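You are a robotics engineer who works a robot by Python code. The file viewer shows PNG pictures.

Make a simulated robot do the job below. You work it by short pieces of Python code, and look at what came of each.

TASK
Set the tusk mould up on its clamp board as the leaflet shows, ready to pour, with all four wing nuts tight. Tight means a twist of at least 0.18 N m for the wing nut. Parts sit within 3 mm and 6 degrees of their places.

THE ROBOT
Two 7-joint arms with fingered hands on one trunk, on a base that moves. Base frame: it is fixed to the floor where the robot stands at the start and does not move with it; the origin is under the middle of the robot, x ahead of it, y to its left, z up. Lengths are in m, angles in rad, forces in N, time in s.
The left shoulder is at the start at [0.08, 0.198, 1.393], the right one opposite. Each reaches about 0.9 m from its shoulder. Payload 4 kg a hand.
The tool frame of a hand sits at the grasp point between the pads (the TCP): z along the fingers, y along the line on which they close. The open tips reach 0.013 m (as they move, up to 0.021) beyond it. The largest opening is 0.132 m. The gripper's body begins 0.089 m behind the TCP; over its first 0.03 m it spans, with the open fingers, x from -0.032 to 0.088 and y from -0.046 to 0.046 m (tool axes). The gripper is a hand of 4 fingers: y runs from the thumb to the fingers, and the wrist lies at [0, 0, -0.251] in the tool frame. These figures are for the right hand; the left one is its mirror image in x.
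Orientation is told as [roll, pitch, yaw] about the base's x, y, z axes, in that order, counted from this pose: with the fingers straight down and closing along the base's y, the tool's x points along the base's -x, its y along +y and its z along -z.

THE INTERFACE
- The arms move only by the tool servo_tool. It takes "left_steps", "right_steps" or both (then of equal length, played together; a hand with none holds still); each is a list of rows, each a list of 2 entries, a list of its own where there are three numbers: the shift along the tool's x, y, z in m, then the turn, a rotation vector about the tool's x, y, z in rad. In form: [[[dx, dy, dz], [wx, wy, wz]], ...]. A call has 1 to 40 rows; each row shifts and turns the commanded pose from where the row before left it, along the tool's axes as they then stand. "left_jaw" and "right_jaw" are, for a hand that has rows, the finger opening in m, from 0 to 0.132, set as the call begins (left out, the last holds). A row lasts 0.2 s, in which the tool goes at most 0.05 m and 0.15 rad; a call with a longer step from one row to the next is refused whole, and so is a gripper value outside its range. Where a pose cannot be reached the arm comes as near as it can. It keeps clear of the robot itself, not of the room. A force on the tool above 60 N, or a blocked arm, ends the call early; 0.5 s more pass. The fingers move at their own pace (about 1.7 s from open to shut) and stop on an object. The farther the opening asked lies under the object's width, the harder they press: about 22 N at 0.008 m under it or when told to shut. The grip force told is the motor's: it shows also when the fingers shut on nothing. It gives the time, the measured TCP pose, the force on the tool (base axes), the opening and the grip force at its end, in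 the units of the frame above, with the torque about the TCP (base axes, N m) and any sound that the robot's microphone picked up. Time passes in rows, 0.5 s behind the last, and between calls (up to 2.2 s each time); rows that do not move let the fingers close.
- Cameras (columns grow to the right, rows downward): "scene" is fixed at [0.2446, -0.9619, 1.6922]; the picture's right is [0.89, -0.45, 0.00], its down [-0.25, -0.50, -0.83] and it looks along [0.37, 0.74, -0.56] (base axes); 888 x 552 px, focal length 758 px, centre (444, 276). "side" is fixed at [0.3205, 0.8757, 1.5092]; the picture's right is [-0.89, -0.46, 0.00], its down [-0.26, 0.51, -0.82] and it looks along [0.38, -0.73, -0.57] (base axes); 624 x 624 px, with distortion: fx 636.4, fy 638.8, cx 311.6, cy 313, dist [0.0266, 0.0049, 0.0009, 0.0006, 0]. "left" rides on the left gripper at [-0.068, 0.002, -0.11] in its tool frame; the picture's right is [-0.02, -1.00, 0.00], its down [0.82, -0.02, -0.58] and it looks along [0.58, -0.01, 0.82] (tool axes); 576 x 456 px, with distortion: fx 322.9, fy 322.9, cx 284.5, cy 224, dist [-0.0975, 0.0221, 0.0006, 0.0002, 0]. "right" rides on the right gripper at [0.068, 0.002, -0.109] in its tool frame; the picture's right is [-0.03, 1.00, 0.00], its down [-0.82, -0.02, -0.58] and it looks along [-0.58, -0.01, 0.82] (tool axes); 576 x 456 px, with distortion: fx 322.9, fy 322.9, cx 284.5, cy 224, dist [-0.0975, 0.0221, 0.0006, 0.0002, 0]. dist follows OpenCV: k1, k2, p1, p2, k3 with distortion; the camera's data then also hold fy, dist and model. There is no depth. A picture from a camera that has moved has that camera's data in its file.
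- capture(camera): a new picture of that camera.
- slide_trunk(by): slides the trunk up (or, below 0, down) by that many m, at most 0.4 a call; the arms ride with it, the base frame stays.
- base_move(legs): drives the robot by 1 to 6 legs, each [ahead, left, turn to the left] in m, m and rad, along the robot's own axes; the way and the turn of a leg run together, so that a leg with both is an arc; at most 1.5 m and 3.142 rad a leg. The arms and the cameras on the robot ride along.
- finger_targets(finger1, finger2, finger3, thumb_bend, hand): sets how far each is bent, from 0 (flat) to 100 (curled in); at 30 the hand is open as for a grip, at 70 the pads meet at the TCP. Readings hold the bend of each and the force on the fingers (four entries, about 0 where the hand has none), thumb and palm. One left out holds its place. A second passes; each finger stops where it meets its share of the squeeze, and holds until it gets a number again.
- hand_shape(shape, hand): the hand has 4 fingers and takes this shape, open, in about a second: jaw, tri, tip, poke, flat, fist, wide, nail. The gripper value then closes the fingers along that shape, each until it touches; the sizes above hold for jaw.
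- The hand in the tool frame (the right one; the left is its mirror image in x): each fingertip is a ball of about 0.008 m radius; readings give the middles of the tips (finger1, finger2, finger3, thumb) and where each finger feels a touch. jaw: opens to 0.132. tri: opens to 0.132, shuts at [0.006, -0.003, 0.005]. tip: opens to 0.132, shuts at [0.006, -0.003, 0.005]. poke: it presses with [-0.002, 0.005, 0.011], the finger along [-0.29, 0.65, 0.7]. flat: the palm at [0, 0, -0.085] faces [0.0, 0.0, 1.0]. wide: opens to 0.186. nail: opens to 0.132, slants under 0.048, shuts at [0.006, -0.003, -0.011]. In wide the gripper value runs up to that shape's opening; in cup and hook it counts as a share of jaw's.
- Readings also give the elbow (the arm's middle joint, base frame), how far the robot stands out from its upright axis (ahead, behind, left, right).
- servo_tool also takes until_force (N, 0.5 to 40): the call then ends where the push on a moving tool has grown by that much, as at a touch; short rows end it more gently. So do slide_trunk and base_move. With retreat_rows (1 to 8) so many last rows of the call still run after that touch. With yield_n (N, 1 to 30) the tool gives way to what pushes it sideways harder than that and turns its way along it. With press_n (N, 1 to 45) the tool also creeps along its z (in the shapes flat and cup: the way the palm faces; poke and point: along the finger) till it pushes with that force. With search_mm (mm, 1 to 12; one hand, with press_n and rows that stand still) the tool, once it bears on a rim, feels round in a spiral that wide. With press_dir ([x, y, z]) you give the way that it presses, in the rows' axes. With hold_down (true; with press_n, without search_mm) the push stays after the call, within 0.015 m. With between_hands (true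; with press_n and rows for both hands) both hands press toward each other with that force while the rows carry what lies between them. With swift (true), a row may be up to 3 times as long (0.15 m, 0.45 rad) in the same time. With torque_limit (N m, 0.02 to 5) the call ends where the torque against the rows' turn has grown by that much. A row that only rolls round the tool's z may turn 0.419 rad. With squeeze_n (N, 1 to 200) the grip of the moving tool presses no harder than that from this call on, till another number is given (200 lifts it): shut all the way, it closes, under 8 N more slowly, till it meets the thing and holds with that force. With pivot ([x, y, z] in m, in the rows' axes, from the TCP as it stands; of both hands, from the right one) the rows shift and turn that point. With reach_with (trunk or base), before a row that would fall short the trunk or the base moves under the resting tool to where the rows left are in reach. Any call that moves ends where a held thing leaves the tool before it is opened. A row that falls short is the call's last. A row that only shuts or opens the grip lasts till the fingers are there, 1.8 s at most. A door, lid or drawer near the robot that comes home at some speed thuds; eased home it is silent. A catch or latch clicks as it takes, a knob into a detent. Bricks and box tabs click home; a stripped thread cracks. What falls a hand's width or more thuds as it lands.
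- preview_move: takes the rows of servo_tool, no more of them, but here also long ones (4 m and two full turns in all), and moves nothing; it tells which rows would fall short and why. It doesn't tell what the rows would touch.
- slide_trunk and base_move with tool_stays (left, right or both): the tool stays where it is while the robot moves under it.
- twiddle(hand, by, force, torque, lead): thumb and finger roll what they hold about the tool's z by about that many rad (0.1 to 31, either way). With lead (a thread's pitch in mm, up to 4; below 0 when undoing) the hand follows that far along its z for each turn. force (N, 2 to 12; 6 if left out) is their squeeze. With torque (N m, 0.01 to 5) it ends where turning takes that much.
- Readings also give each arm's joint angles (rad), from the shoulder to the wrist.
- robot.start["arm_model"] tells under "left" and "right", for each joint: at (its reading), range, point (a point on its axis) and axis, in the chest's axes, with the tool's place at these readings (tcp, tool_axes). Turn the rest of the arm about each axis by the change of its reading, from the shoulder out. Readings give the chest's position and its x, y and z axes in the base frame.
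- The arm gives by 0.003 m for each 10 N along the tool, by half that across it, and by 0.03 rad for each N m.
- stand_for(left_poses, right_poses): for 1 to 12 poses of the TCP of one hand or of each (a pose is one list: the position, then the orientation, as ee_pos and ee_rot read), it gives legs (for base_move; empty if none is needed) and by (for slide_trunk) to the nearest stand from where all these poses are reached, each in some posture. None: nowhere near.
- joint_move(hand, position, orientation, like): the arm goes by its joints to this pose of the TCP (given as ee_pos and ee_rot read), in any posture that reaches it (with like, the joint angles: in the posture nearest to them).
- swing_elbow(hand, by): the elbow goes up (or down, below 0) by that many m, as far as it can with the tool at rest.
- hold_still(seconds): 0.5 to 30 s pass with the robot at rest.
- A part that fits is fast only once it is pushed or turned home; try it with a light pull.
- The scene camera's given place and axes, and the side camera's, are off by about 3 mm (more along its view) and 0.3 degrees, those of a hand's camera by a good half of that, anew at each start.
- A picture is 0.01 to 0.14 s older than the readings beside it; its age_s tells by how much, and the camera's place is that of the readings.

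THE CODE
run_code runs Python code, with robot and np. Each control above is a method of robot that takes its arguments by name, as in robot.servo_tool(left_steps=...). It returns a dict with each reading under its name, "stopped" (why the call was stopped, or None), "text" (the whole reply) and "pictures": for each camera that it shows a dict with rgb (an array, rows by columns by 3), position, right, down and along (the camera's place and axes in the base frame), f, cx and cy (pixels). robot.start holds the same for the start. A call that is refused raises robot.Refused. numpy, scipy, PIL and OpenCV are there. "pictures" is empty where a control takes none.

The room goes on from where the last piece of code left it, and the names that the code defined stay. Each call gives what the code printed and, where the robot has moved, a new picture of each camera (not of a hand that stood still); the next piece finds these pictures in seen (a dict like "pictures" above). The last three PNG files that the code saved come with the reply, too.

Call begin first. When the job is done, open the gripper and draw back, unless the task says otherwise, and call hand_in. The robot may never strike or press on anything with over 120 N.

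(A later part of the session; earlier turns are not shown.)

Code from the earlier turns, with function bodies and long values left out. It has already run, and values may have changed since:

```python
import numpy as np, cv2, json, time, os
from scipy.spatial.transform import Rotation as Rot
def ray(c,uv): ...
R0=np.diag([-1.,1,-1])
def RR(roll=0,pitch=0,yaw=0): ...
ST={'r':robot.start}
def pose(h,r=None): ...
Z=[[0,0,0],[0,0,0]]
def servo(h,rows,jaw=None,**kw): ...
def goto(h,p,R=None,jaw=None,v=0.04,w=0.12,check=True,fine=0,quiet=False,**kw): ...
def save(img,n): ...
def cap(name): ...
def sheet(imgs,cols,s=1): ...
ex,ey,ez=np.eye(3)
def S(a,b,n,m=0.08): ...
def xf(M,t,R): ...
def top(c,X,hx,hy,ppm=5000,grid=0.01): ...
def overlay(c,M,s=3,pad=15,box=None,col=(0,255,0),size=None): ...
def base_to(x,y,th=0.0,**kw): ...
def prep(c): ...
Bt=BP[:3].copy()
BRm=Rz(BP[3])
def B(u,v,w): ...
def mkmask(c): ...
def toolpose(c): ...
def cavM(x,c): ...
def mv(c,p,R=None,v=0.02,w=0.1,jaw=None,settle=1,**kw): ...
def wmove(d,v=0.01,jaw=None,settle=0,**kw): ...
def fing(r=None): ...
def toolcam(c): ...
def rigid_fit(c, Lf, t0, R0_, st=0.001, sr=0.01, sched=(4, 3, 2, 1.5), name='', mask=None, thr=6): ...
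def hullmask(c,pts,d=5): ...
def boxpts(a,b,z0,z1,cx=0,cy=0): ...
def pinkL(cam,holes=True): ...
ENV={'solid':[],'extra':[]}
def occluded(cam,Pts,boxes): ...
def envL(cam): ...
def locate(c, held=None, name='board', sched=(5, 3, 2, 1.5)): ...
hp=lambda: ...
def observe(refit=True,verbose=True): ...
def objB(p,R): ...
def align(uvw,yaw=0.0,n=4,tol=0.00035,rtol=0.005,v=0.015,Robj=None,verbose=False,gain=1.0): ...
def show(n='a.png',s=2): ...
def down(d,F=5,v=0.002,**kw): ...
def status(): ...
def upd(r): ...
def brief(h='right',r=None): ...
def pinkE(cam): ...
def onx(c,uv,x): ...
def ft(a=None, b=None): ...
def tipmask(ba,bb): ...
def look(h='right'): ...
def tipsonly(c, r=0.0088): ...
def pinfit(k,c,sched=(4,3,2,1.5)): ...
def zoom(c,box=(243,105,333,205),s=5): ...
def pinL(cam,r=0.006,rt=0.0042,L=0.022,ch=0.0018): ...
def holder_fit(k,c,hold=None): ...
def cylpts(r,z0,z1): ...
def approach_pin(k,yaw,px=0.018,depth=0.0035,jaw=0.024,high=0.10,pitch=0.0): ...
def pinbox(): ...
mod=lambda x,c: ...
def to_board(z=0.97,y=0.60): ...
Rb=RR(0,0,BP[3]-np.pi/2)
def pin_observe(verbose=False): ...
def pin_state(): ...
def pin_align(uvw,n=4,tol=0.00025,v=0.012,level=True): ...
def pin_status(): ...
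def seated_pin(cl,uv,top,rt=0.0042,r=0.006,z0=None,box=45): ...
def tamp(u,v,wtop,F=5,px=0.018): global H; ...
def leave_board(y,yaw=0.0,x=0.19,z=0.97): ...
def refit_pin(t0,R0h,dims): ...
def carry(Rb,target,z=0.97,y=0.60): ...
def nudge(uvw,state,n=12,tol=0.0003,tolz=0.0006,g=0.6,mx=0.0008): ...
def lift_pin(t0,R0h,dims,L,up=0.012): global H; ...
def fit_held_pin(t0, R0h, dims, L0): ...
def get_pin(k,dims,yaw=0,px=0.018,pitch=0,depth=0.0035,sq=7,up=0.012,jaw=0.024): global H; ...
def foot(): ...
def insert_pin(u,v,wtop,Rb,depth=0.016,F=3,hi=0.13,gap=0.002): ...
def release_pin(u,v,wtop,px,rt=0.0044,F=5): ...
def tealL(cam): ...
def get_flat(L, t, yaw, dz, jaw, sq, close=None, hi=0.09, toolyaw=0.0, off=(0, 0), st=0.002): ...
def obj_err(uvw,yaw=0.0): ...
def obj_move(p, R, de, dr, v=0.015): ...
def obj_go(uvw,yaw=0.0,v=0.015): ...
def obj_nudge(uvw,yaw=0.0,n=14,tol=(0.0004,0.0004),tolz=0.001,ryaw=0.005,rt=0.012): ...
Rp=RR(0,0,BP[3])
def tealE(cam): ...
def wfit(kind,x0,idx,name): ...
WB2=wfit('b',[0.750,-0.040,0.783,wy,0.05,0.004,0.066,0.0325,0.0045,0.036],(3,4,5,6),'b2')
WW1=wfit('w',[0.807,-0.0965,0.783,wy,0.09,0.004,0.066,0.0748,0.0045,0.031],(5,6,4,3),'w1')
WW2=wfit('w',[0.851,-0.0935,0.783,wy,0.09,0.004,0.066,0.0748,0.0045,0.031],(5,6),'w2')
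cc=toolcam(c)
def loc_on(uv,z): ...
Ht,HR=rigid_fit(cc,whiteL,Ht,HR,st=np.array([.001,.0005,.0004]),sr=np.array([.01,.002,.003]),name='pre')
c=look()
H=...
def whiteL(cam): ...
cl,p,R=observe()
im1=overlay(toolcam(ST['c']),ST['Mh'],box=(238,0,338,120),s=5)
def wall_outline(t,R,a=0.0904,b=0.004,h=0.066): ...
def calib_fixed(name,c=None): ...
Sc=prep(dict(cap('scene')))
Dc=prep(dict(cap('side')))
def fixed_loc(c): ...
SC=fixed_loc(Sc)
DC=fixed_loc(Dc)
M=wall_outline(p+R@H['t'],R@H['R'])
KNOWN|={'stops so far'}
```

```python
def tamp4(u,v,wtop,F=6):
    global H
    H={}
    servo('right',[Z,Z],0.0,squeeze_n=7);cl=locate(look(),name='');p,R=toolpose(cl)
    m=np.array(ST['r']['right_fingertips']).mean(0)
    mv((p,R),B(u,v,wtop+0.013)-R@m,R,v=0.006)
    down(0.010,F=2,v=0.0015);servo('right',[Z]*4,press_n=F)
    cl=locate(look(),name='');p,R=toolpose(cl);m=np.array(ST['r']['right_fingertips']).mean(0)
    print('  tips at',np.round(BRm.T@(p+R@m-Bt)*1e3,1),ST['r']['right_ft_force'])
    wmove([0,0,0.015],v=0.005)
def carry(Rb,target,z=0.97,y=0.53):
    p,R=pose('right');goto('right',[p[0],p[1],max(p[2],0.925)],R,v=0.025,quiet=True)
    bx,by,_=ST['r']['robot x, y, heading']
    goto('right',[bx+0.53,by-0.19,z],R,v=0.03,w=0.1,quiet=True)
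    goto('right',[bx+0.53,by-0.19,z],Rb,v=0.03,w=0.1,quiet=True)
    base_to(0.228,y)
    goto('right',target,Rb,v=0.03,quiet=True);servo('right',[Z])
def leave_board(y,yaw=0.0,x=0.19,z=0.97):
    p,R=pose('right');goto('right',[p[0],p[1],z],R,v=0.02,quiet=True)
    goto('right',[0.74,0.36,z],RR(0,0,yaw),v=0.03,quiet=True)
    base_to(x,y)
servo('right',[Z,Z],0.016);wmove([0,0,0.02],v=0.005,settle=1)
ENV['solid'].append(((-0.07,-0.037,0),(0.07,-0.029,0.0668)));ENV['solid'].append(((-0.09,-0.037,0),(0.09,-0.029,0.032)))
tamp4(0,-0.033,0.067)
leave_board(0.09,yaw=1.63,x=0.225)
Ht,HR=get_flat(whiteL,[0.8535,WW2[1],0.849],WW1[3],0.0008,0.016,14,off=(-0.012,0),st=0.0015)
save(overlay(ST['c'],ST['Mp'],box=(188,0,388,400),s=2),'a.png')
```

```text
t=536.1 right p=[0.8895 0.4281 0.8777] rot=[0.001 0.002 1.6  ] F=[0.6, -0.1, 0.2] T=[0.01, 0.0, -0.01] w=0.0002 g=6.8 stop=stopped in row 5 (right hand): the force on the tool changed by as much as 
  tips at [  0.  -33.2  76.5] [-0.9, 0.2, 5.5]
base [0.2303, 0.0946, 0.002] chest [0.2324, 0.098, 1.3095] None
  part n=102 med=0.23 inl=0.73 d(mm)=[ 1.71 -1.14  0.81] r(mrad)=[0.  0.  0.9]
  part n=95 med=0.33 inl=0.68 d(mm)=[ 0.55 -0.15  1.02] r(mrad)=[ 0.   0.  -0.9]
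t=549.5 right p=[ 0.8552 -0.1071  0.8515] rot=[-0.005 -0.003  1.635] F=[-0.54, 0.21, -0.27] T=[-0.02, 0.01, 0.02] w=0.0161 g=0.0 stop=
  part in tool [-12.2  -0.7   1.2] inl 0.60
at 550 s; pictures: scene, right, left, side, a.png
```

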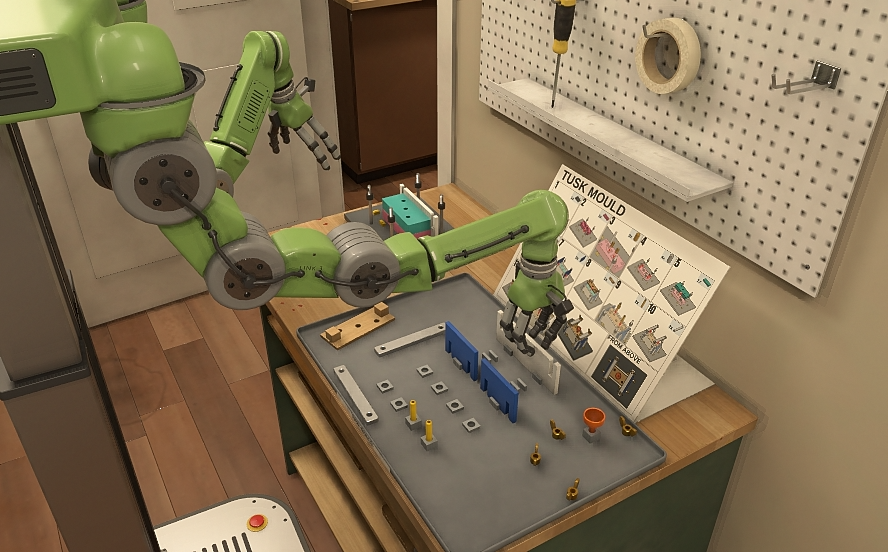

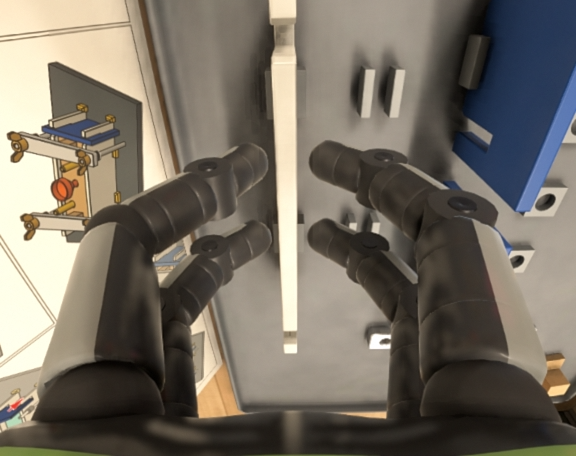

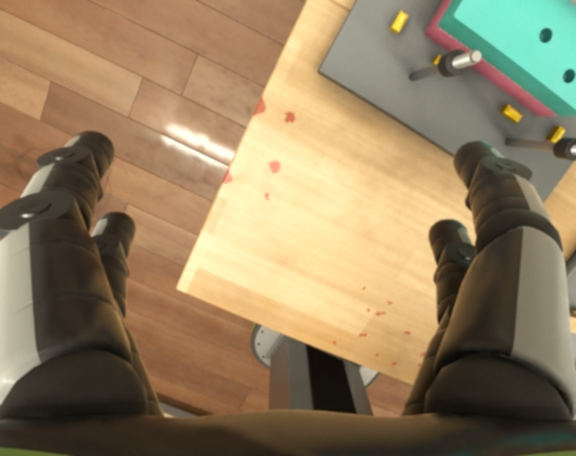

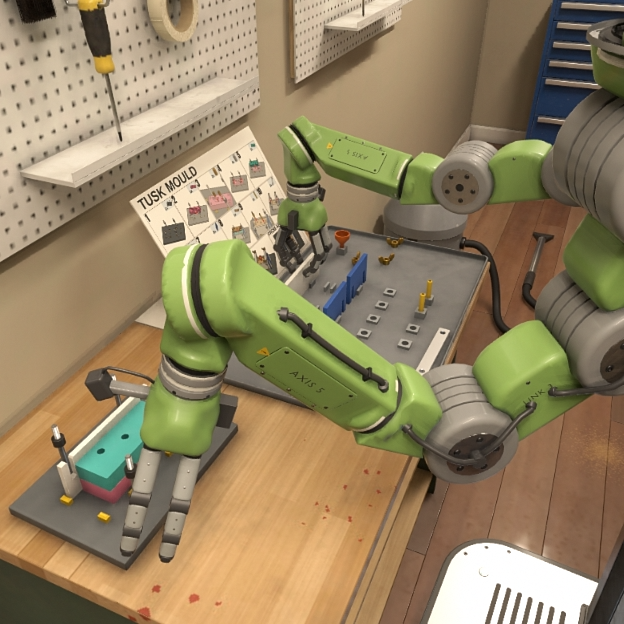

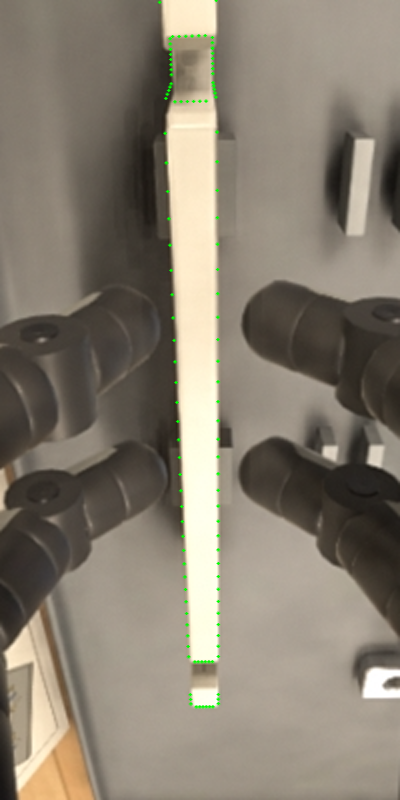

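```python
def multi_fit(c,L,t,Ro,axis,offs,**kw):
    best=None
    for d in offs:
        t2,R2=rigid_fit(c,L,t+Ro@axis*d,Ro,**kw);sc=ST['fit']['inl']*ST['fit']['n']
        if best is None or sc>best[0]: best=(sc,t2,R2,ST['M'],ST['fit'])
    ST['M'],ST['fit']=best[3],best[4];return best[1],best[2]
def wall_final(L,t,Ro,off,dz=0.0008):
    t=np.array(t,float);t[2]=0.849
    for i in range(4):
        c=look();c['mask']=tipsonly(c,0.008)
        t,Ro=multi_fit(c,L,t,Ro,ex,(-0.003,-0.0015,0,0.0015,0.003) if i==0 else (0,),st=np.array([.001,.001,0]),sr=np.array([0,0,.005]),sched=(3,2,1.5))
        p,R=toolpose(c);e=t+Ro@[off,0,dz]-p;print('  wall',t,'e',np.round(e*1e3,1),ST['fit']['inl'])
        if np.abs(e).max()<0.0007 or i==3: break
        servo('right',[[(R.T@e*0.8).tolist(),[0,0,0]],Z])
    ST['c']=c;ST['Mp']=ST['M'];return R.T@(t-p),R.T@Ro
def wall_lift(L,Ht,HR,a):
    global H
    servo('right',[Z],0.0,squeeze_n=14);servo('right',[Z,Z])
    wmove([0,0,0.015],v=0.003);wmove([0,0,0.075],v=0.015,settle=2);brief();fing()
    c=look();H={'L':L,'pts':boxpts(a,0.0043,-0.066,0),'mask':tipsonly(c,0.006),'st':np.array([.0005,.0005,0]),'sr':np.array([.03,0,.005])}
    H['t'],H['R']=rigid_fit(toolcam(c),L,Ht,HR,st=H['st'],sr=H['sr'],mask=H['mask'],name='held');print(H['t']*1e3,H['R'][:,2]);ST['c']=c;ST['Mh']=ST['M']
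p,R=toolpose(ST['c'])
Ht,HR=wall_final(whiteL,p+R@Ht,R@HR,-0.012)
im0=overlay(ST['c'],ST['Mp'],box=(238,0,338,120),s=4)
wall_lift(whiteL,Ht,HR,0.0905)
carry(Rp,B(-0.012,0.0345,0.185),z=0.975)
cl,p,R=observe();print(objB(p,R))
im1=overlay(toolcam(ST['c']),ST['Mh'],box=(238,0,338,120),s=4)
def fixedpics():
    a=dict(SC);a['rgb']=cap('scene')['rgb'];a.pop('_f',0);b=dict(DC);b['rgb']=cap('side')['rgb'];b.pop('_f',0);return prep(a),prep(b)
a,b=fixedpics();M=wall_outline(p+R@H['t'],R@H['R'])
save(sheet([im0,im1,overlay(b,M,size=480)],3),'a.png')
```

```text
wall [ 0.8548 -0.093   0.849 ] e [ 0.5  2.1 -1.7] 0.6779661016949152
  wall [ 0.8549 -0.0929  0.849 ] e [-0.4  0.3 -0.5] 0.7652173913043478
t=554.5 right p=[ 0.8558 -0.1038  0.9396] rot=[-0.004  0.006  1.636] F=[-0.23, -0.08, -0.55] T=[-0.02, 0.01, -0.02] w=0.0046 g=13.9 stop=
   fingers [12.4, 12.5, 12.1, 0.1, 12.6, 0.0] [[17.7, 9.7, 3.4], [-18.3, 8.7, 5.2], [-18.5, -8.6, 5.6], [18.8, -8.7, 5.0]]
  held n=105 med=0.40 inl=0.54 d(mm)=[ 0.09 -0.07  0.  ] r(mrad)=[8.8 0.  3.4]
[-12.2236   0.2891   1.2751] [-0.0006  0.0042 -1.    ]
base [0.2294, 0.5353, -0.001] chest [0.2304, 0.5308, 1.3105] None
  held n=108 med=0.38 inl=0.60 d(mm)=[ 0.04 -0.    0.  ] r(mrad)=[-1.6  0.  -1.2]
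  board n=222 med=0.12 inl=0.90 d(mm)=[0.05 1.12 0.64] r(mrad)=[-0.3 -1.4 -0.3]
(array([0.0022, 0.0339, 0.1833]), array([-0.0022,  0.0029, -0.0031]))
at 562 s; pictures: scene, right, left, side, a.png
```

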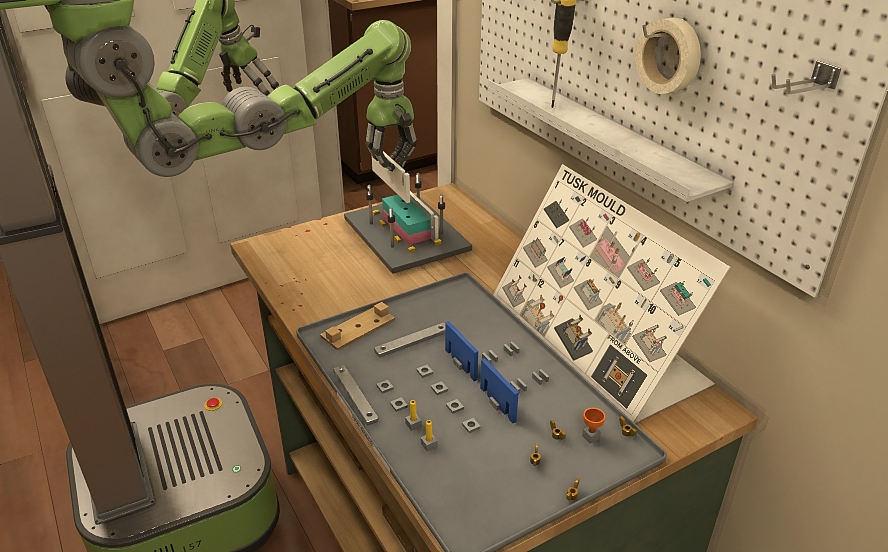

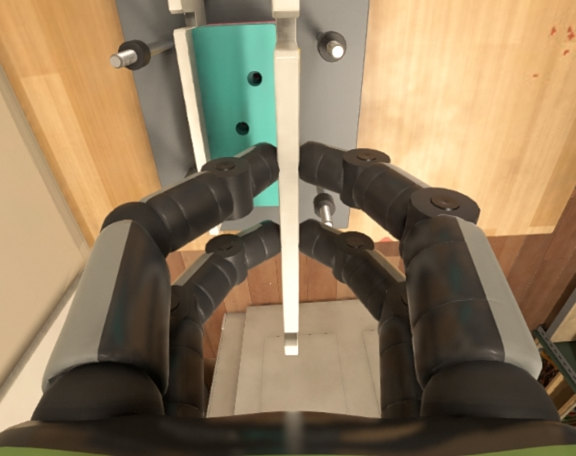

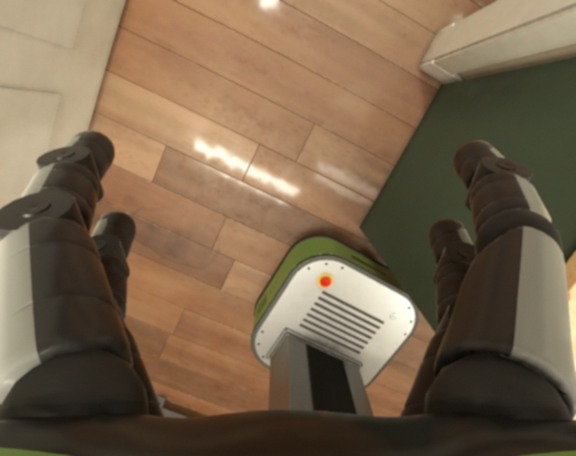

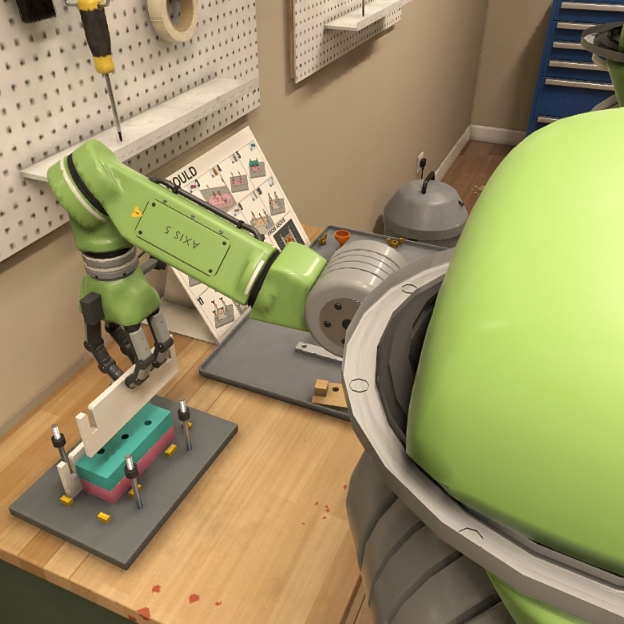

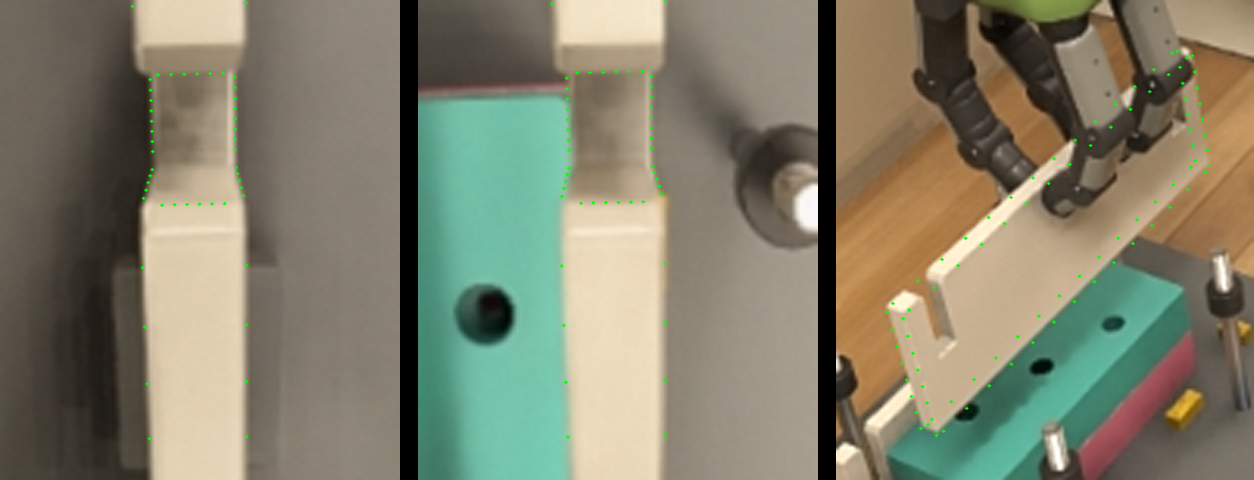

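```python
obj_go([0,0.0345,0.13],v=0.015)
obj_nudge([0,0.0345,0.127],tol=(0.0006,0.0006),tolz=0.002)
down(0.045,F=3,v=0.004);status()
ok=obj_nudge([0,0.0326,0.082],tol=(0.0004,0.0003),tolz=0.0015,ryaw=0.004,rt=0.01)
down(0.018,F=4,v=0.0015);o=status();fing()
if o[2]<0.0695:
    servo('right',[Z,Z],0.016);wmove([0,0,0.02],v=0.005,settle=1)
    ENV['solid'].append(((-0.07,0.0285,0),(0.07,0.0365,0.0668)));ENV['solid'].append(((-0.09,0.0285,0),(0.09,0.0365,0.032)))
    tamp4(0,0.0325,0.067)
    p,R=pose('right');goto('right',[p[0],p[1],0.95],R,v=0.02,quiet=True)
    goto('right',B(0,0.0,0.15),RR(0,0,0.03),jaw=0.1);servo('right',[Z]*3);c=look();cl=locate(c)
    save(top(cl,B(0,0,0.067),0.06,0.11,5000),'a.png');CW=cl
```

```text
nudge True 3 [0.7, 0.3, 3.3, 2.1, 3.4, -4.2] [-0.2, -0.3, 1.3, -1.1, 5.2, 3.6] n 172 inl 0.96
t=567.1 right p=[0.8199 0.4147 0.8809] rot=[0.004 0.003 1.608] F=[0.5, 0.7, -0.3] T=[-0.02, 0.02, -0.02] w=0.0046 g=13.4 stop=
  obj at mm [ 0.25 34.84 84.09] rot [-1.   4.   3.4] held t [-12.2   0.2   1.3] F [0.5, 0.7, -0.3] inl 0.92
  nudge True 7 [0.3, 2.2, 2.1, -0.9, 3.8, 3.4] [-0.1, 0.1, -0.1, -2.7, -1.6, 1.6] n 192 inl 0.87
t=572.8 right p=[0.8217 0.4143 0.87  ] rot=[-0.002 -0.001  1.607] F=[0.1, 2.3, 2.3] T=[-0.06, 0.0, 0.04] w=0.0052 g=13.6 stop=stopped in row 10 (right hand): the force on the tool changed by as much as
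  obj at mm [ 0.73 32.64 71.63] rot [-4.4 -0.4  5. ] held t [-12.4   0.2   1.3] F [0.1, 2.3, 2.3] inl 0.89
   fingers [13.5, 12.2, 11.9, 0.0, 14.3, 0.0] [[17.7, 9.7, 3.4], [-18.3, 8.7, 5.2], [-18.5, -8.6, 5.6], [17.7, -9.1, 4.2]]
at 573 s; pictures: scene, right, side
```

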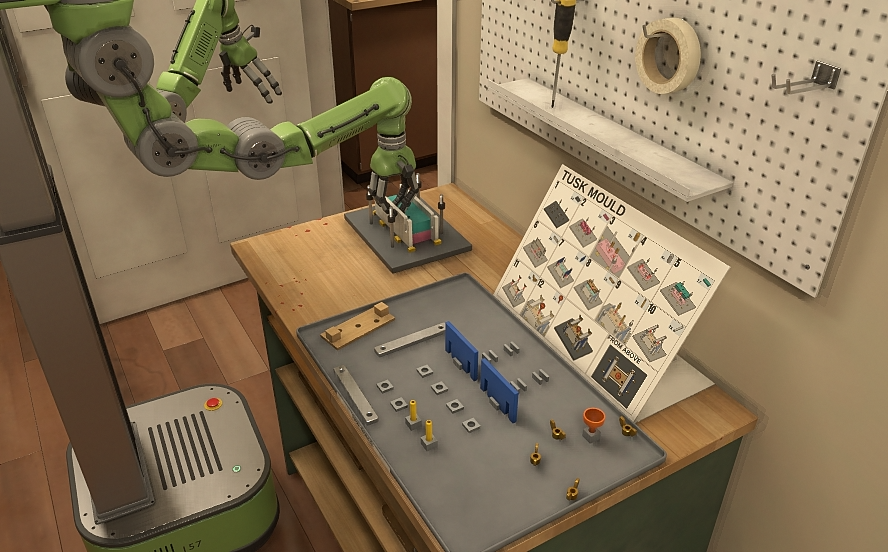

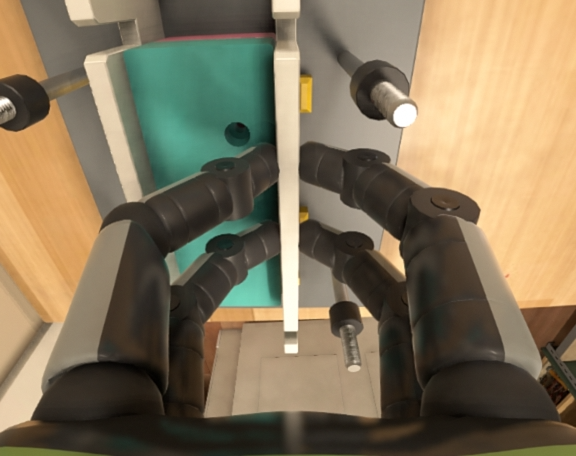

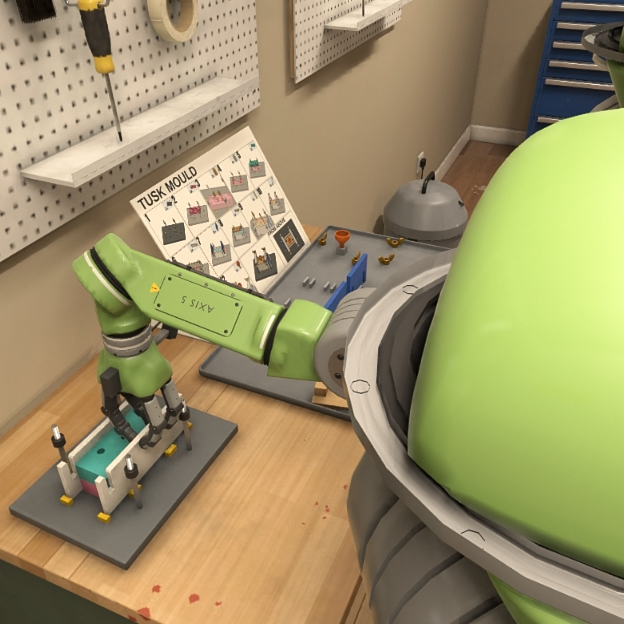

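```python
wmove(BRm@np.array([0.0006,0,0]),settle=1);brief()
down(0.008,F=5,v=0.001);o=status();fing()
def finish_white():
    global CW
    servo('right',[Z,Z],0.016);wmove([0,0,0.02],v=0.005,settle=1)
    ENV['solid'].append(((-0.07,0.0285,0),(0.07,0.0365,0.0668)));ENV['solid'].append(((-0.09,0.0285,0),(0.09,0.0365,0.032)))
    tamp4(0,0.0325,0.067)
    p,R=pose('right');goto('right',[p[0],p[1],0.95],R,v=0.02,quiet=True)
    goto('right',B(0,0.0,0.15),RR(0,0,0.03),jaw=0.1);servo('right',[Z]*3);c=look();cl=locate(c)
    save(top(cl,B(0,0,0.067),0.06,0.11,5000),'a.png');CW=cl
if o[2]<0.0695: finish_white()
```

```text
t=573.2 right p=[0.8216 0.4143 0.87  ] rot=[-0.002 -0.001  1.607] F=[0.2, 2.2, 1.9] T=[-0.04, 0.03, 0.03] w=0.0052 g=14.6 stop=
t=575.0 right p=[0.8233 0.4151 0.867 ] rot=[ 0.    -0.003  1.607] F=[0.1, 1.6, -0.6] T=[0.0, -0.02, -0.01] w=0.0054 g=14.2 stop=stopped in row 6 (right hand): the force on the tool changed by as much as 
  obj at mm [ 0.27 32.53 69.21] rot [-1.6 -1.5  3.5] held t [-12.3   0.2   1.3] F [0.1, 1.6, -0.6] inl 0.87
   fingers [12.9, 12.6, 12.4, 0.0, 13.0, 0.0] [[17.7, 9.7, 3.4], [-18.3, 8.7, 5.2], [-18.5, -8.6, 5.6], [17.7, -9.1, 4.2]]
t=581.5 right p=[0.8215 0.4274 0.8784] rot=[ 0.    -0.003  1.607] F=[-0.4, 0.1, 0.1] T=[0.04, -0.02, 0.01] w=0.0002 g=6.8 stop=stopped in row 5 (right hand): the force on the tool changed by as much as 
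  tips at [ 0.5 30.5 76.5] [-1.9, -0.8, 6.8]
t=587.8 right p=[0.8553 0.4279 0.9471] rot=[-0.003  0.004  0.022] F=[0.1, 0.3, 0.2] T=[-0.04, 0.0, 0.01] w=0.0979 g=0.2 stop=
  board n=316 med=0.18 inl=0.93 d(mm)=[ 0.08  0.69 -0.32] r(mrad)=[ 0.2  0.  -1.3]
at 589 s; pictures: scene, right, side, a.png
```

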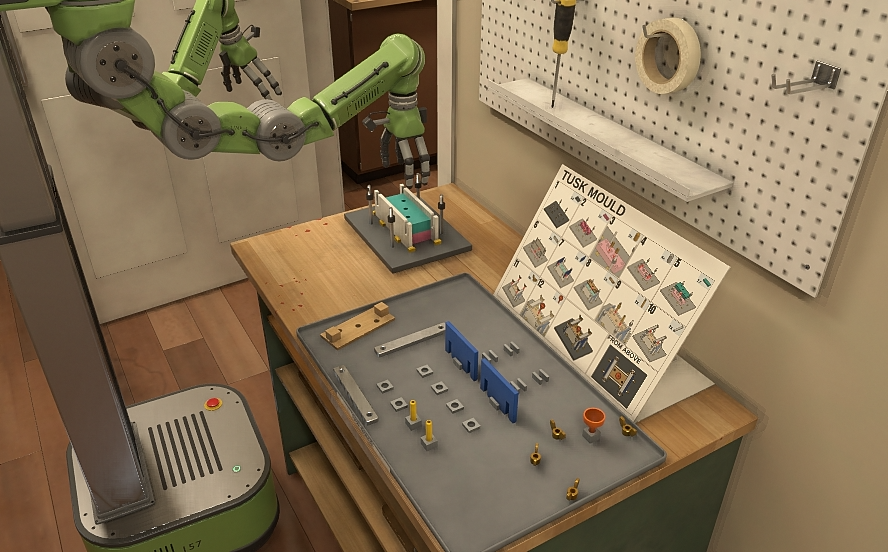

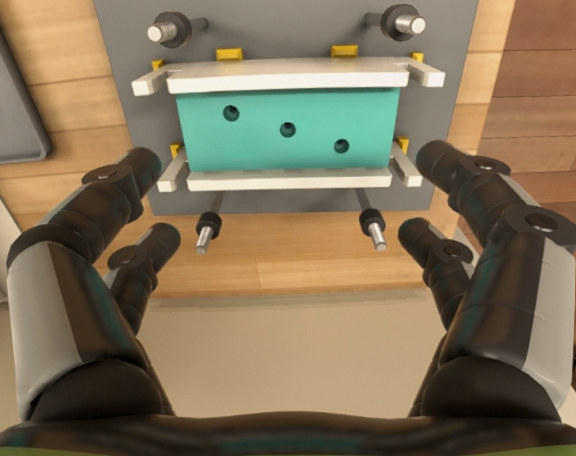

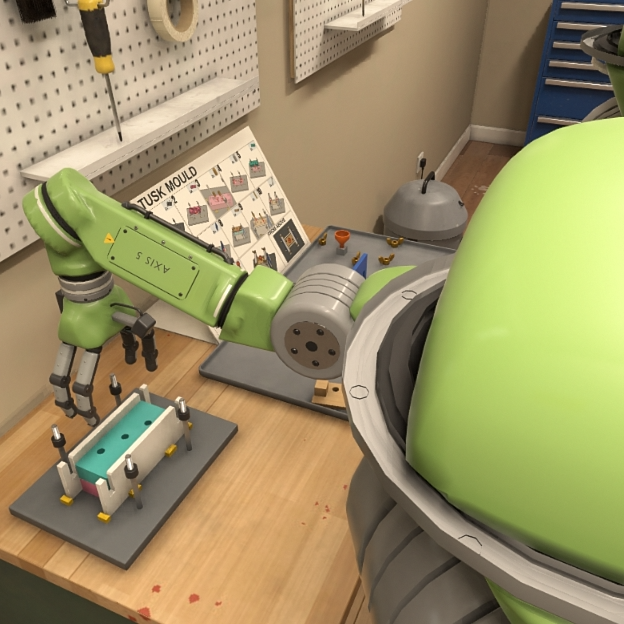

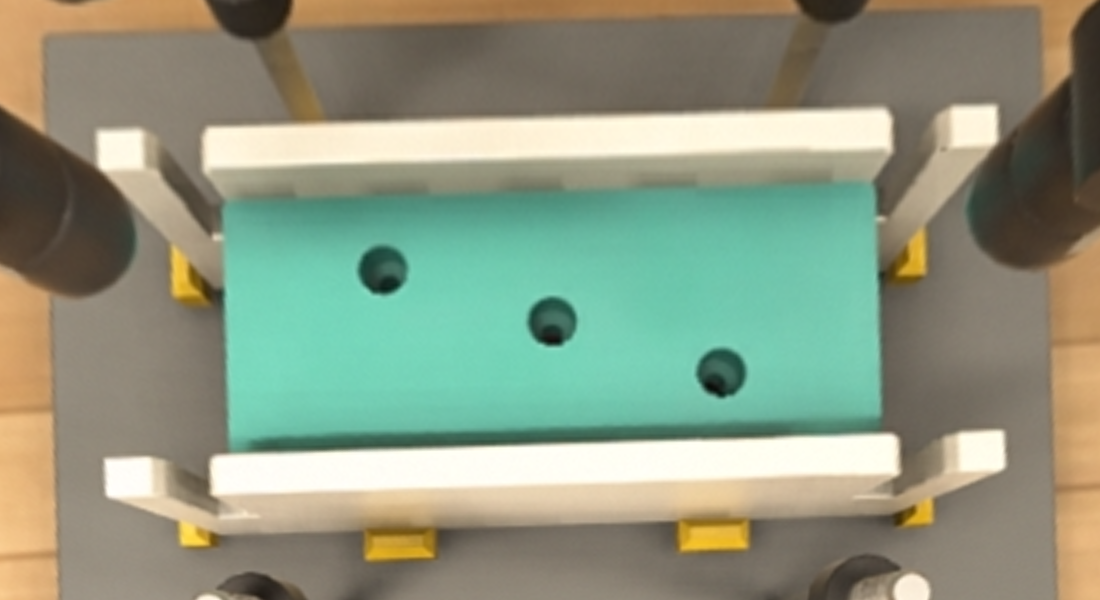

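```python
def whiteTop(cam):
    a,b,sp,sh,ch=0.0902,0.0041,0.0748,0.0046,0.002;o=[]
    for y in(-b,b): o+=[S((-sp+sh+0.003,y,0),(sp-sh-0.003,y,0),24,0.01)]
    for i in(-1,1):
        o+=[S((i*a,-b,0),(i*a,b,0),4,0.2)]
        for y in(-b,b): o+=[S((i*(sp+sh+0.003),y,0),(i*a,y,0),3,0.2)]
    return np.vstack(o)
WT=[]
for v in(-0.033,0.0325):
    t,Rq=rigid_fit(CW,whiteTop,B(0,v,0.067),BRm,st=np.array([.001,.001,.001]),sr=np.array([0,0,0.005]),name='white');WT.append((BRm.T@(t-Bt),BRm.T@Rq));print(WT[-1][0]*1e3)
def whiteE(cam): return np.vstack([xf(whiteTop(cam),*w) for w in WT])
ENV['extra']=[tealE,whiteE]
ENV['solid']+=[((i*0.085-0.005,j*0.0327-0.004,0),(i*0.085+0.005,j*0.0327+0.004,0.0665)) for i in(-1,1) for j in(-1,1)]
def blueL(cam):
    a,b,h=0.05,0.004,0.066;s=np.sign(cam[0]);o=[]
    for y in(-b,b): o+=[S((-a,y,0),(a,y,0),24,0.02)]
    for i in(-1,1): o+=[S((i*a,-b,0),(i*a,b,0),6,0.2)]
    if abs(cam[0])>a+0.005:
        for y in(-b,b): o+=[S((s*a,y,0),(s*a,y,-h),12,0.06)]
        o+=[S((s*a,-b,-h),(s*a,b,-h),5,0.2)]
    return np.vstack(o)
leave_board(0.13,yaw=1.63,x=0.21)
Ht,HR=get_flat(blueL,[WB2[0],WB2[1],0.849],WW1[3],0.0008,0.016,14,st=0.0015)
p,R=toolpose(ST['c']);Ht,HR=wall_final(blueL,p+R@Ht,R@HR,0)
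im0=overlay(ST['c'],ST['Mp'],box=(228,0,348,320),s=2.5)
wall_lift(blueL,Ht,HR,0.0503)
save(sheet([im0,overlay(toolcam(ST['c']),ST['Mh'],box=(228,0,348,320),s=2.5),overlay(toolcam(ST['c']),ST['Mh'],box=(255,20,315,110),s=8)],3),'a.png')
```

```text
white n=47 med=0.06 inl=0.96 d(mm)=[-0.01 -0.   -0.86] r(mrad)=[ 0.   0.  -0.6]
[ -0.     -32.9945  66.1449]
  white n=67 med=0.10 inl=1.00 d(mm)=[-0.19  0.03 -0.4 ] r(mrad)=[0.  0.  2.2]
[ 0.0325 32.6911 66.6003]
base [0.2099, 0.1307, -0.005] chest [0.2114, 0.1357, 1.3172] None
  part n=79 med=0.23 inl=0.81 d(mm)=[-0.41  0.84  0.45] r(mrad)=[0.  0.  2.8]
  part n=73 med=0.11 inl=0.82 d(mm)=[ 0.64 -0.61 -1.21] r(mrad)=[0.  0.  0.2]
t=601.8 right p=[ 0.7491 -0.0391  0.8489] rot=[-0.001  0.008  1.636] F=[-0.12, -0.05, -0.02] T=[0.03, 0.01, 0.02] w=0.0162 g=0.1 stop=
  part in tool [ 0.4 -0.3  0.1] inl 0.80
  wall [ 0.7499 -0.0389  0.849 ] e [ 0.4 -0.4  0.9] 0.797752808988764
  wall [ 0.7499 -0.0389  0.849 ] e [-0.2 -0.   0.7] 0.7865168539325843
t=607.3 right p=[ 0.7486 -0.0391  0.9401] rot=[-0.001  0.008  1.636] F=[-0.39, 0.11, -0.41] T=[0.01, 0.0, -0.01] w=0.005 g=13.9 stop=
   fingers [11.9, 12.4, 12.2, 0.0, 12.0, 0.0] [[17.7, 8.9, 4.6], [-17.5, 9.6, 4.4], [-17.9, -9.2, 4.7], [17.9, -9.1, 5.9]]
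  held n=81 med=0.18 inl=0.84 d(mm)=[-0.11 -0.09  0.  ] r(mrad)=[6.8 0.  0.3]
[-0.0967  0.1     0.1499] [ 0.0087  0.0064 -0.9999]
at 607 s; pictures: scene, right, left, side, a.png
```

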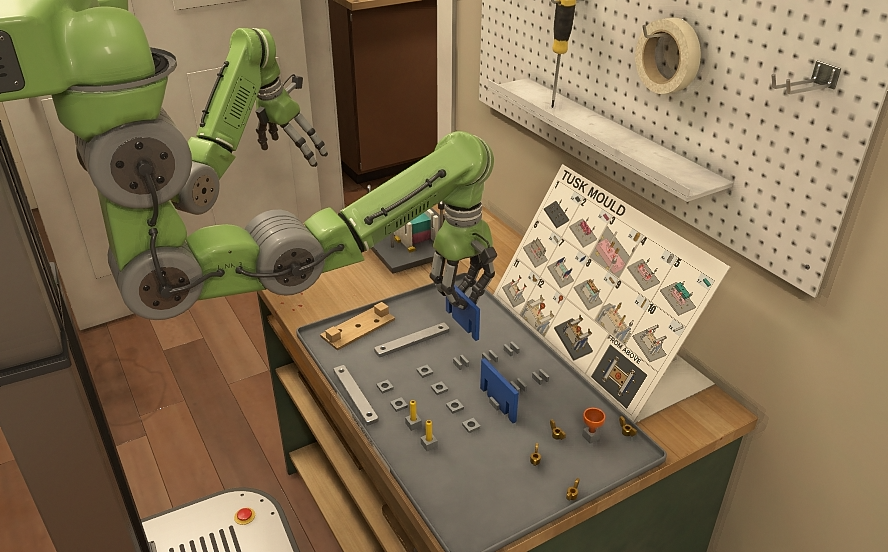

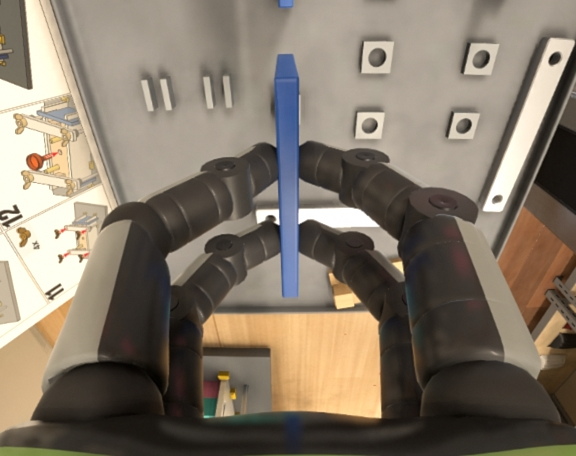

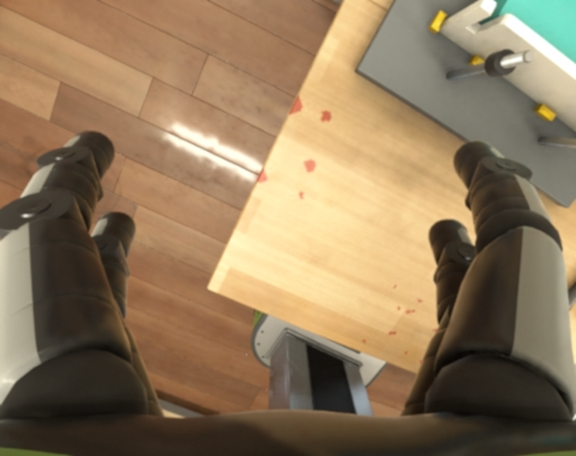

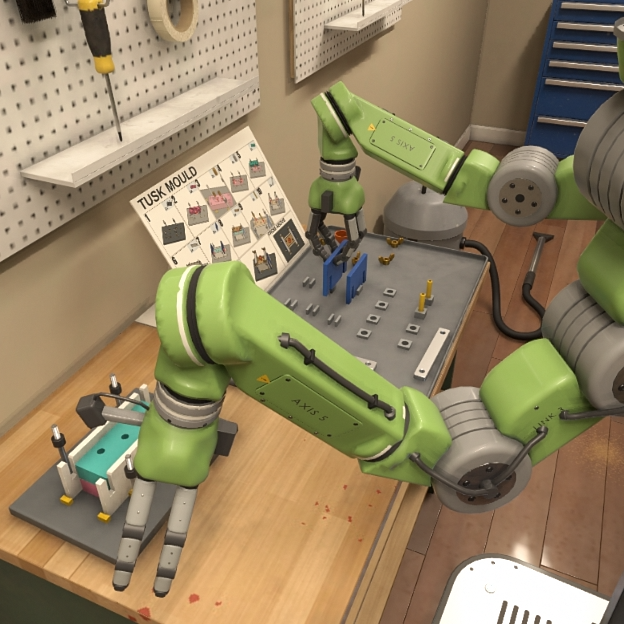

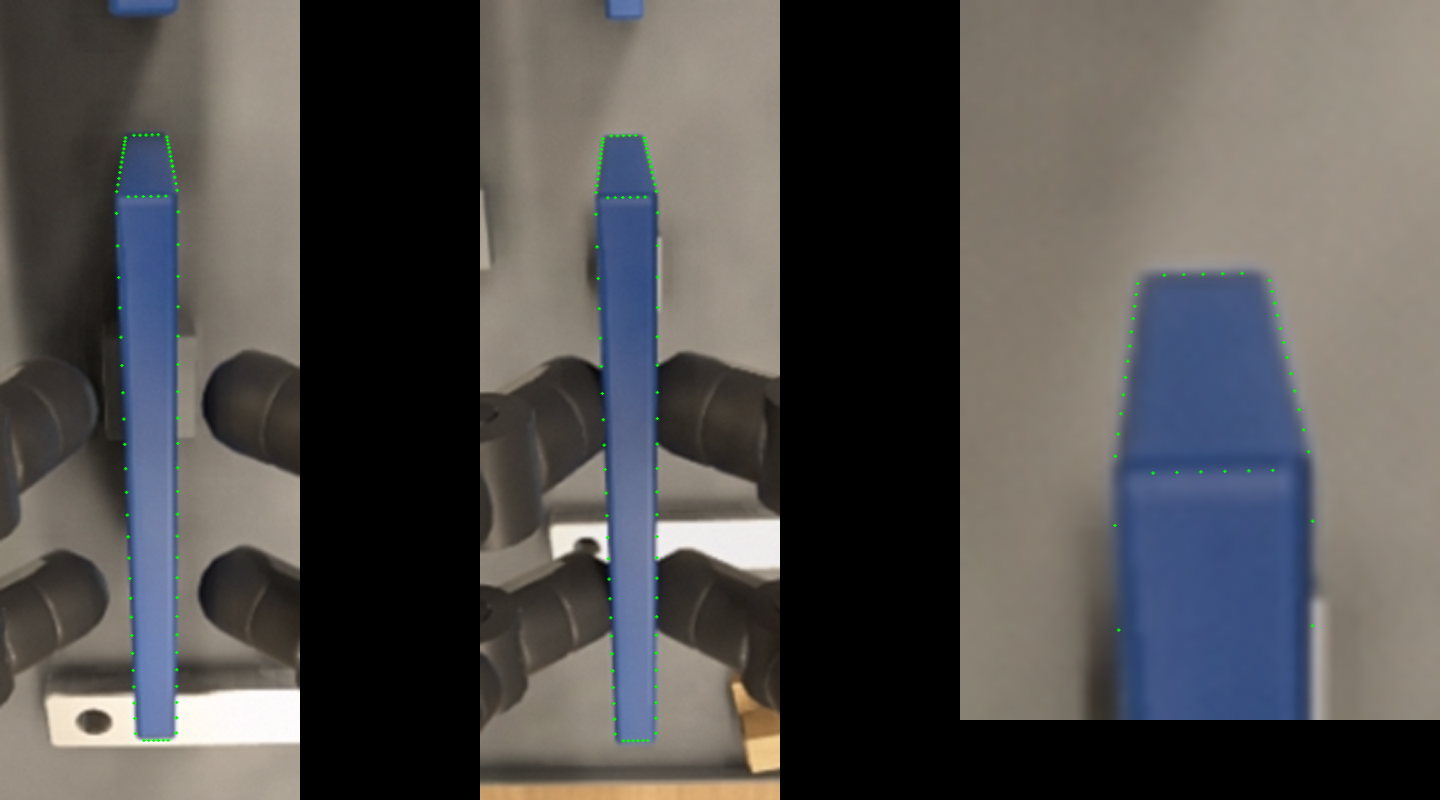

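```python
def place_blue(s):
    yw=-np.pi/2;v0=-0.0002
    carry(Rb,B(s*0.0752,0,0.19),z=0.985)
    obj_go([s*0.0753,v0,0.138],yaw=yw,v=0.015)
    obj_nudge([s*0.0753,v0,0.136],yaw=yw,tol=(0.0004,0.0004),tolz=0.002,rt=0.008,ryaw=0.006)
    r=down(0.032,F=3,v=0.003);o=status()
    if r['stopped']: return o
    obj_nudge([s*0.0748,v0,0.103],yaw=yw,tol=(0.0003,0.0003),tolz=0.002,rt=0.008,ryaw=0.006)
    down(0.034,F=5,v=0.002);o=status();fing();return o
o=place_blue(-1);show(s=1.5)
```

```text
base [0.2287, 0.5324, -0.001] chest [0.2271, 0.5338, 1.3159] None
  nudge True 1 [0.3, -0.4, 1.1, 0.8, 2.3, -0.9] [0.3, -0.4, 1.1, 0.8, 2.3, -0.9] n 304 inl 0.87
t=621.6 right p=[0.8568 0.3524 0.9021] rot=[0.004 0.011 0.029] F=[0.1, 0.5, -1.0] T=[-0.01, 0.01, 0.0] w=0.0045 g=13.9 stop=
  obj at mm [-75.19  -0.58 105.13] rot [    5.6    10.2 -1572.1] held t [ 0.  -0.   0.1] F [0.1, 0.5, -1.0] inl 0.75
  nudge True 11 [-0.4, -0.4, 2.1, 10.2, 2.1, -1.1] [-0.1, 0.1, 1.0, -2.0, -1.0, -1.0] n 297 inl 0.82
t=630.3 right p=[0.8564 0.3528 0.8659] rot=[0.009 0.007 0.031] F=[0.0, -0.4, -0.4] T=[-0.03, 0.01, 0.04] w=0.0045 g=14.3 stop=
  obj at mm [-74.25   0.05  69.68] rot [   -8.2     5.  -1572.1] held t [0.1 0.1 0.1] F [0.0, -0.4, -0.4] inl 0.79
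   fingers [12.5, 12.0, 12.1, 0.1, 13.1, 0.0] [[17.7, 8.9, 4.6], [-17.5, 9.6, 4.4], [-18.2, -9.4, 5.9], [17.9, -9.1, 5.9]]
at 630 s; pictures: scene, right, left, side, a.png
```

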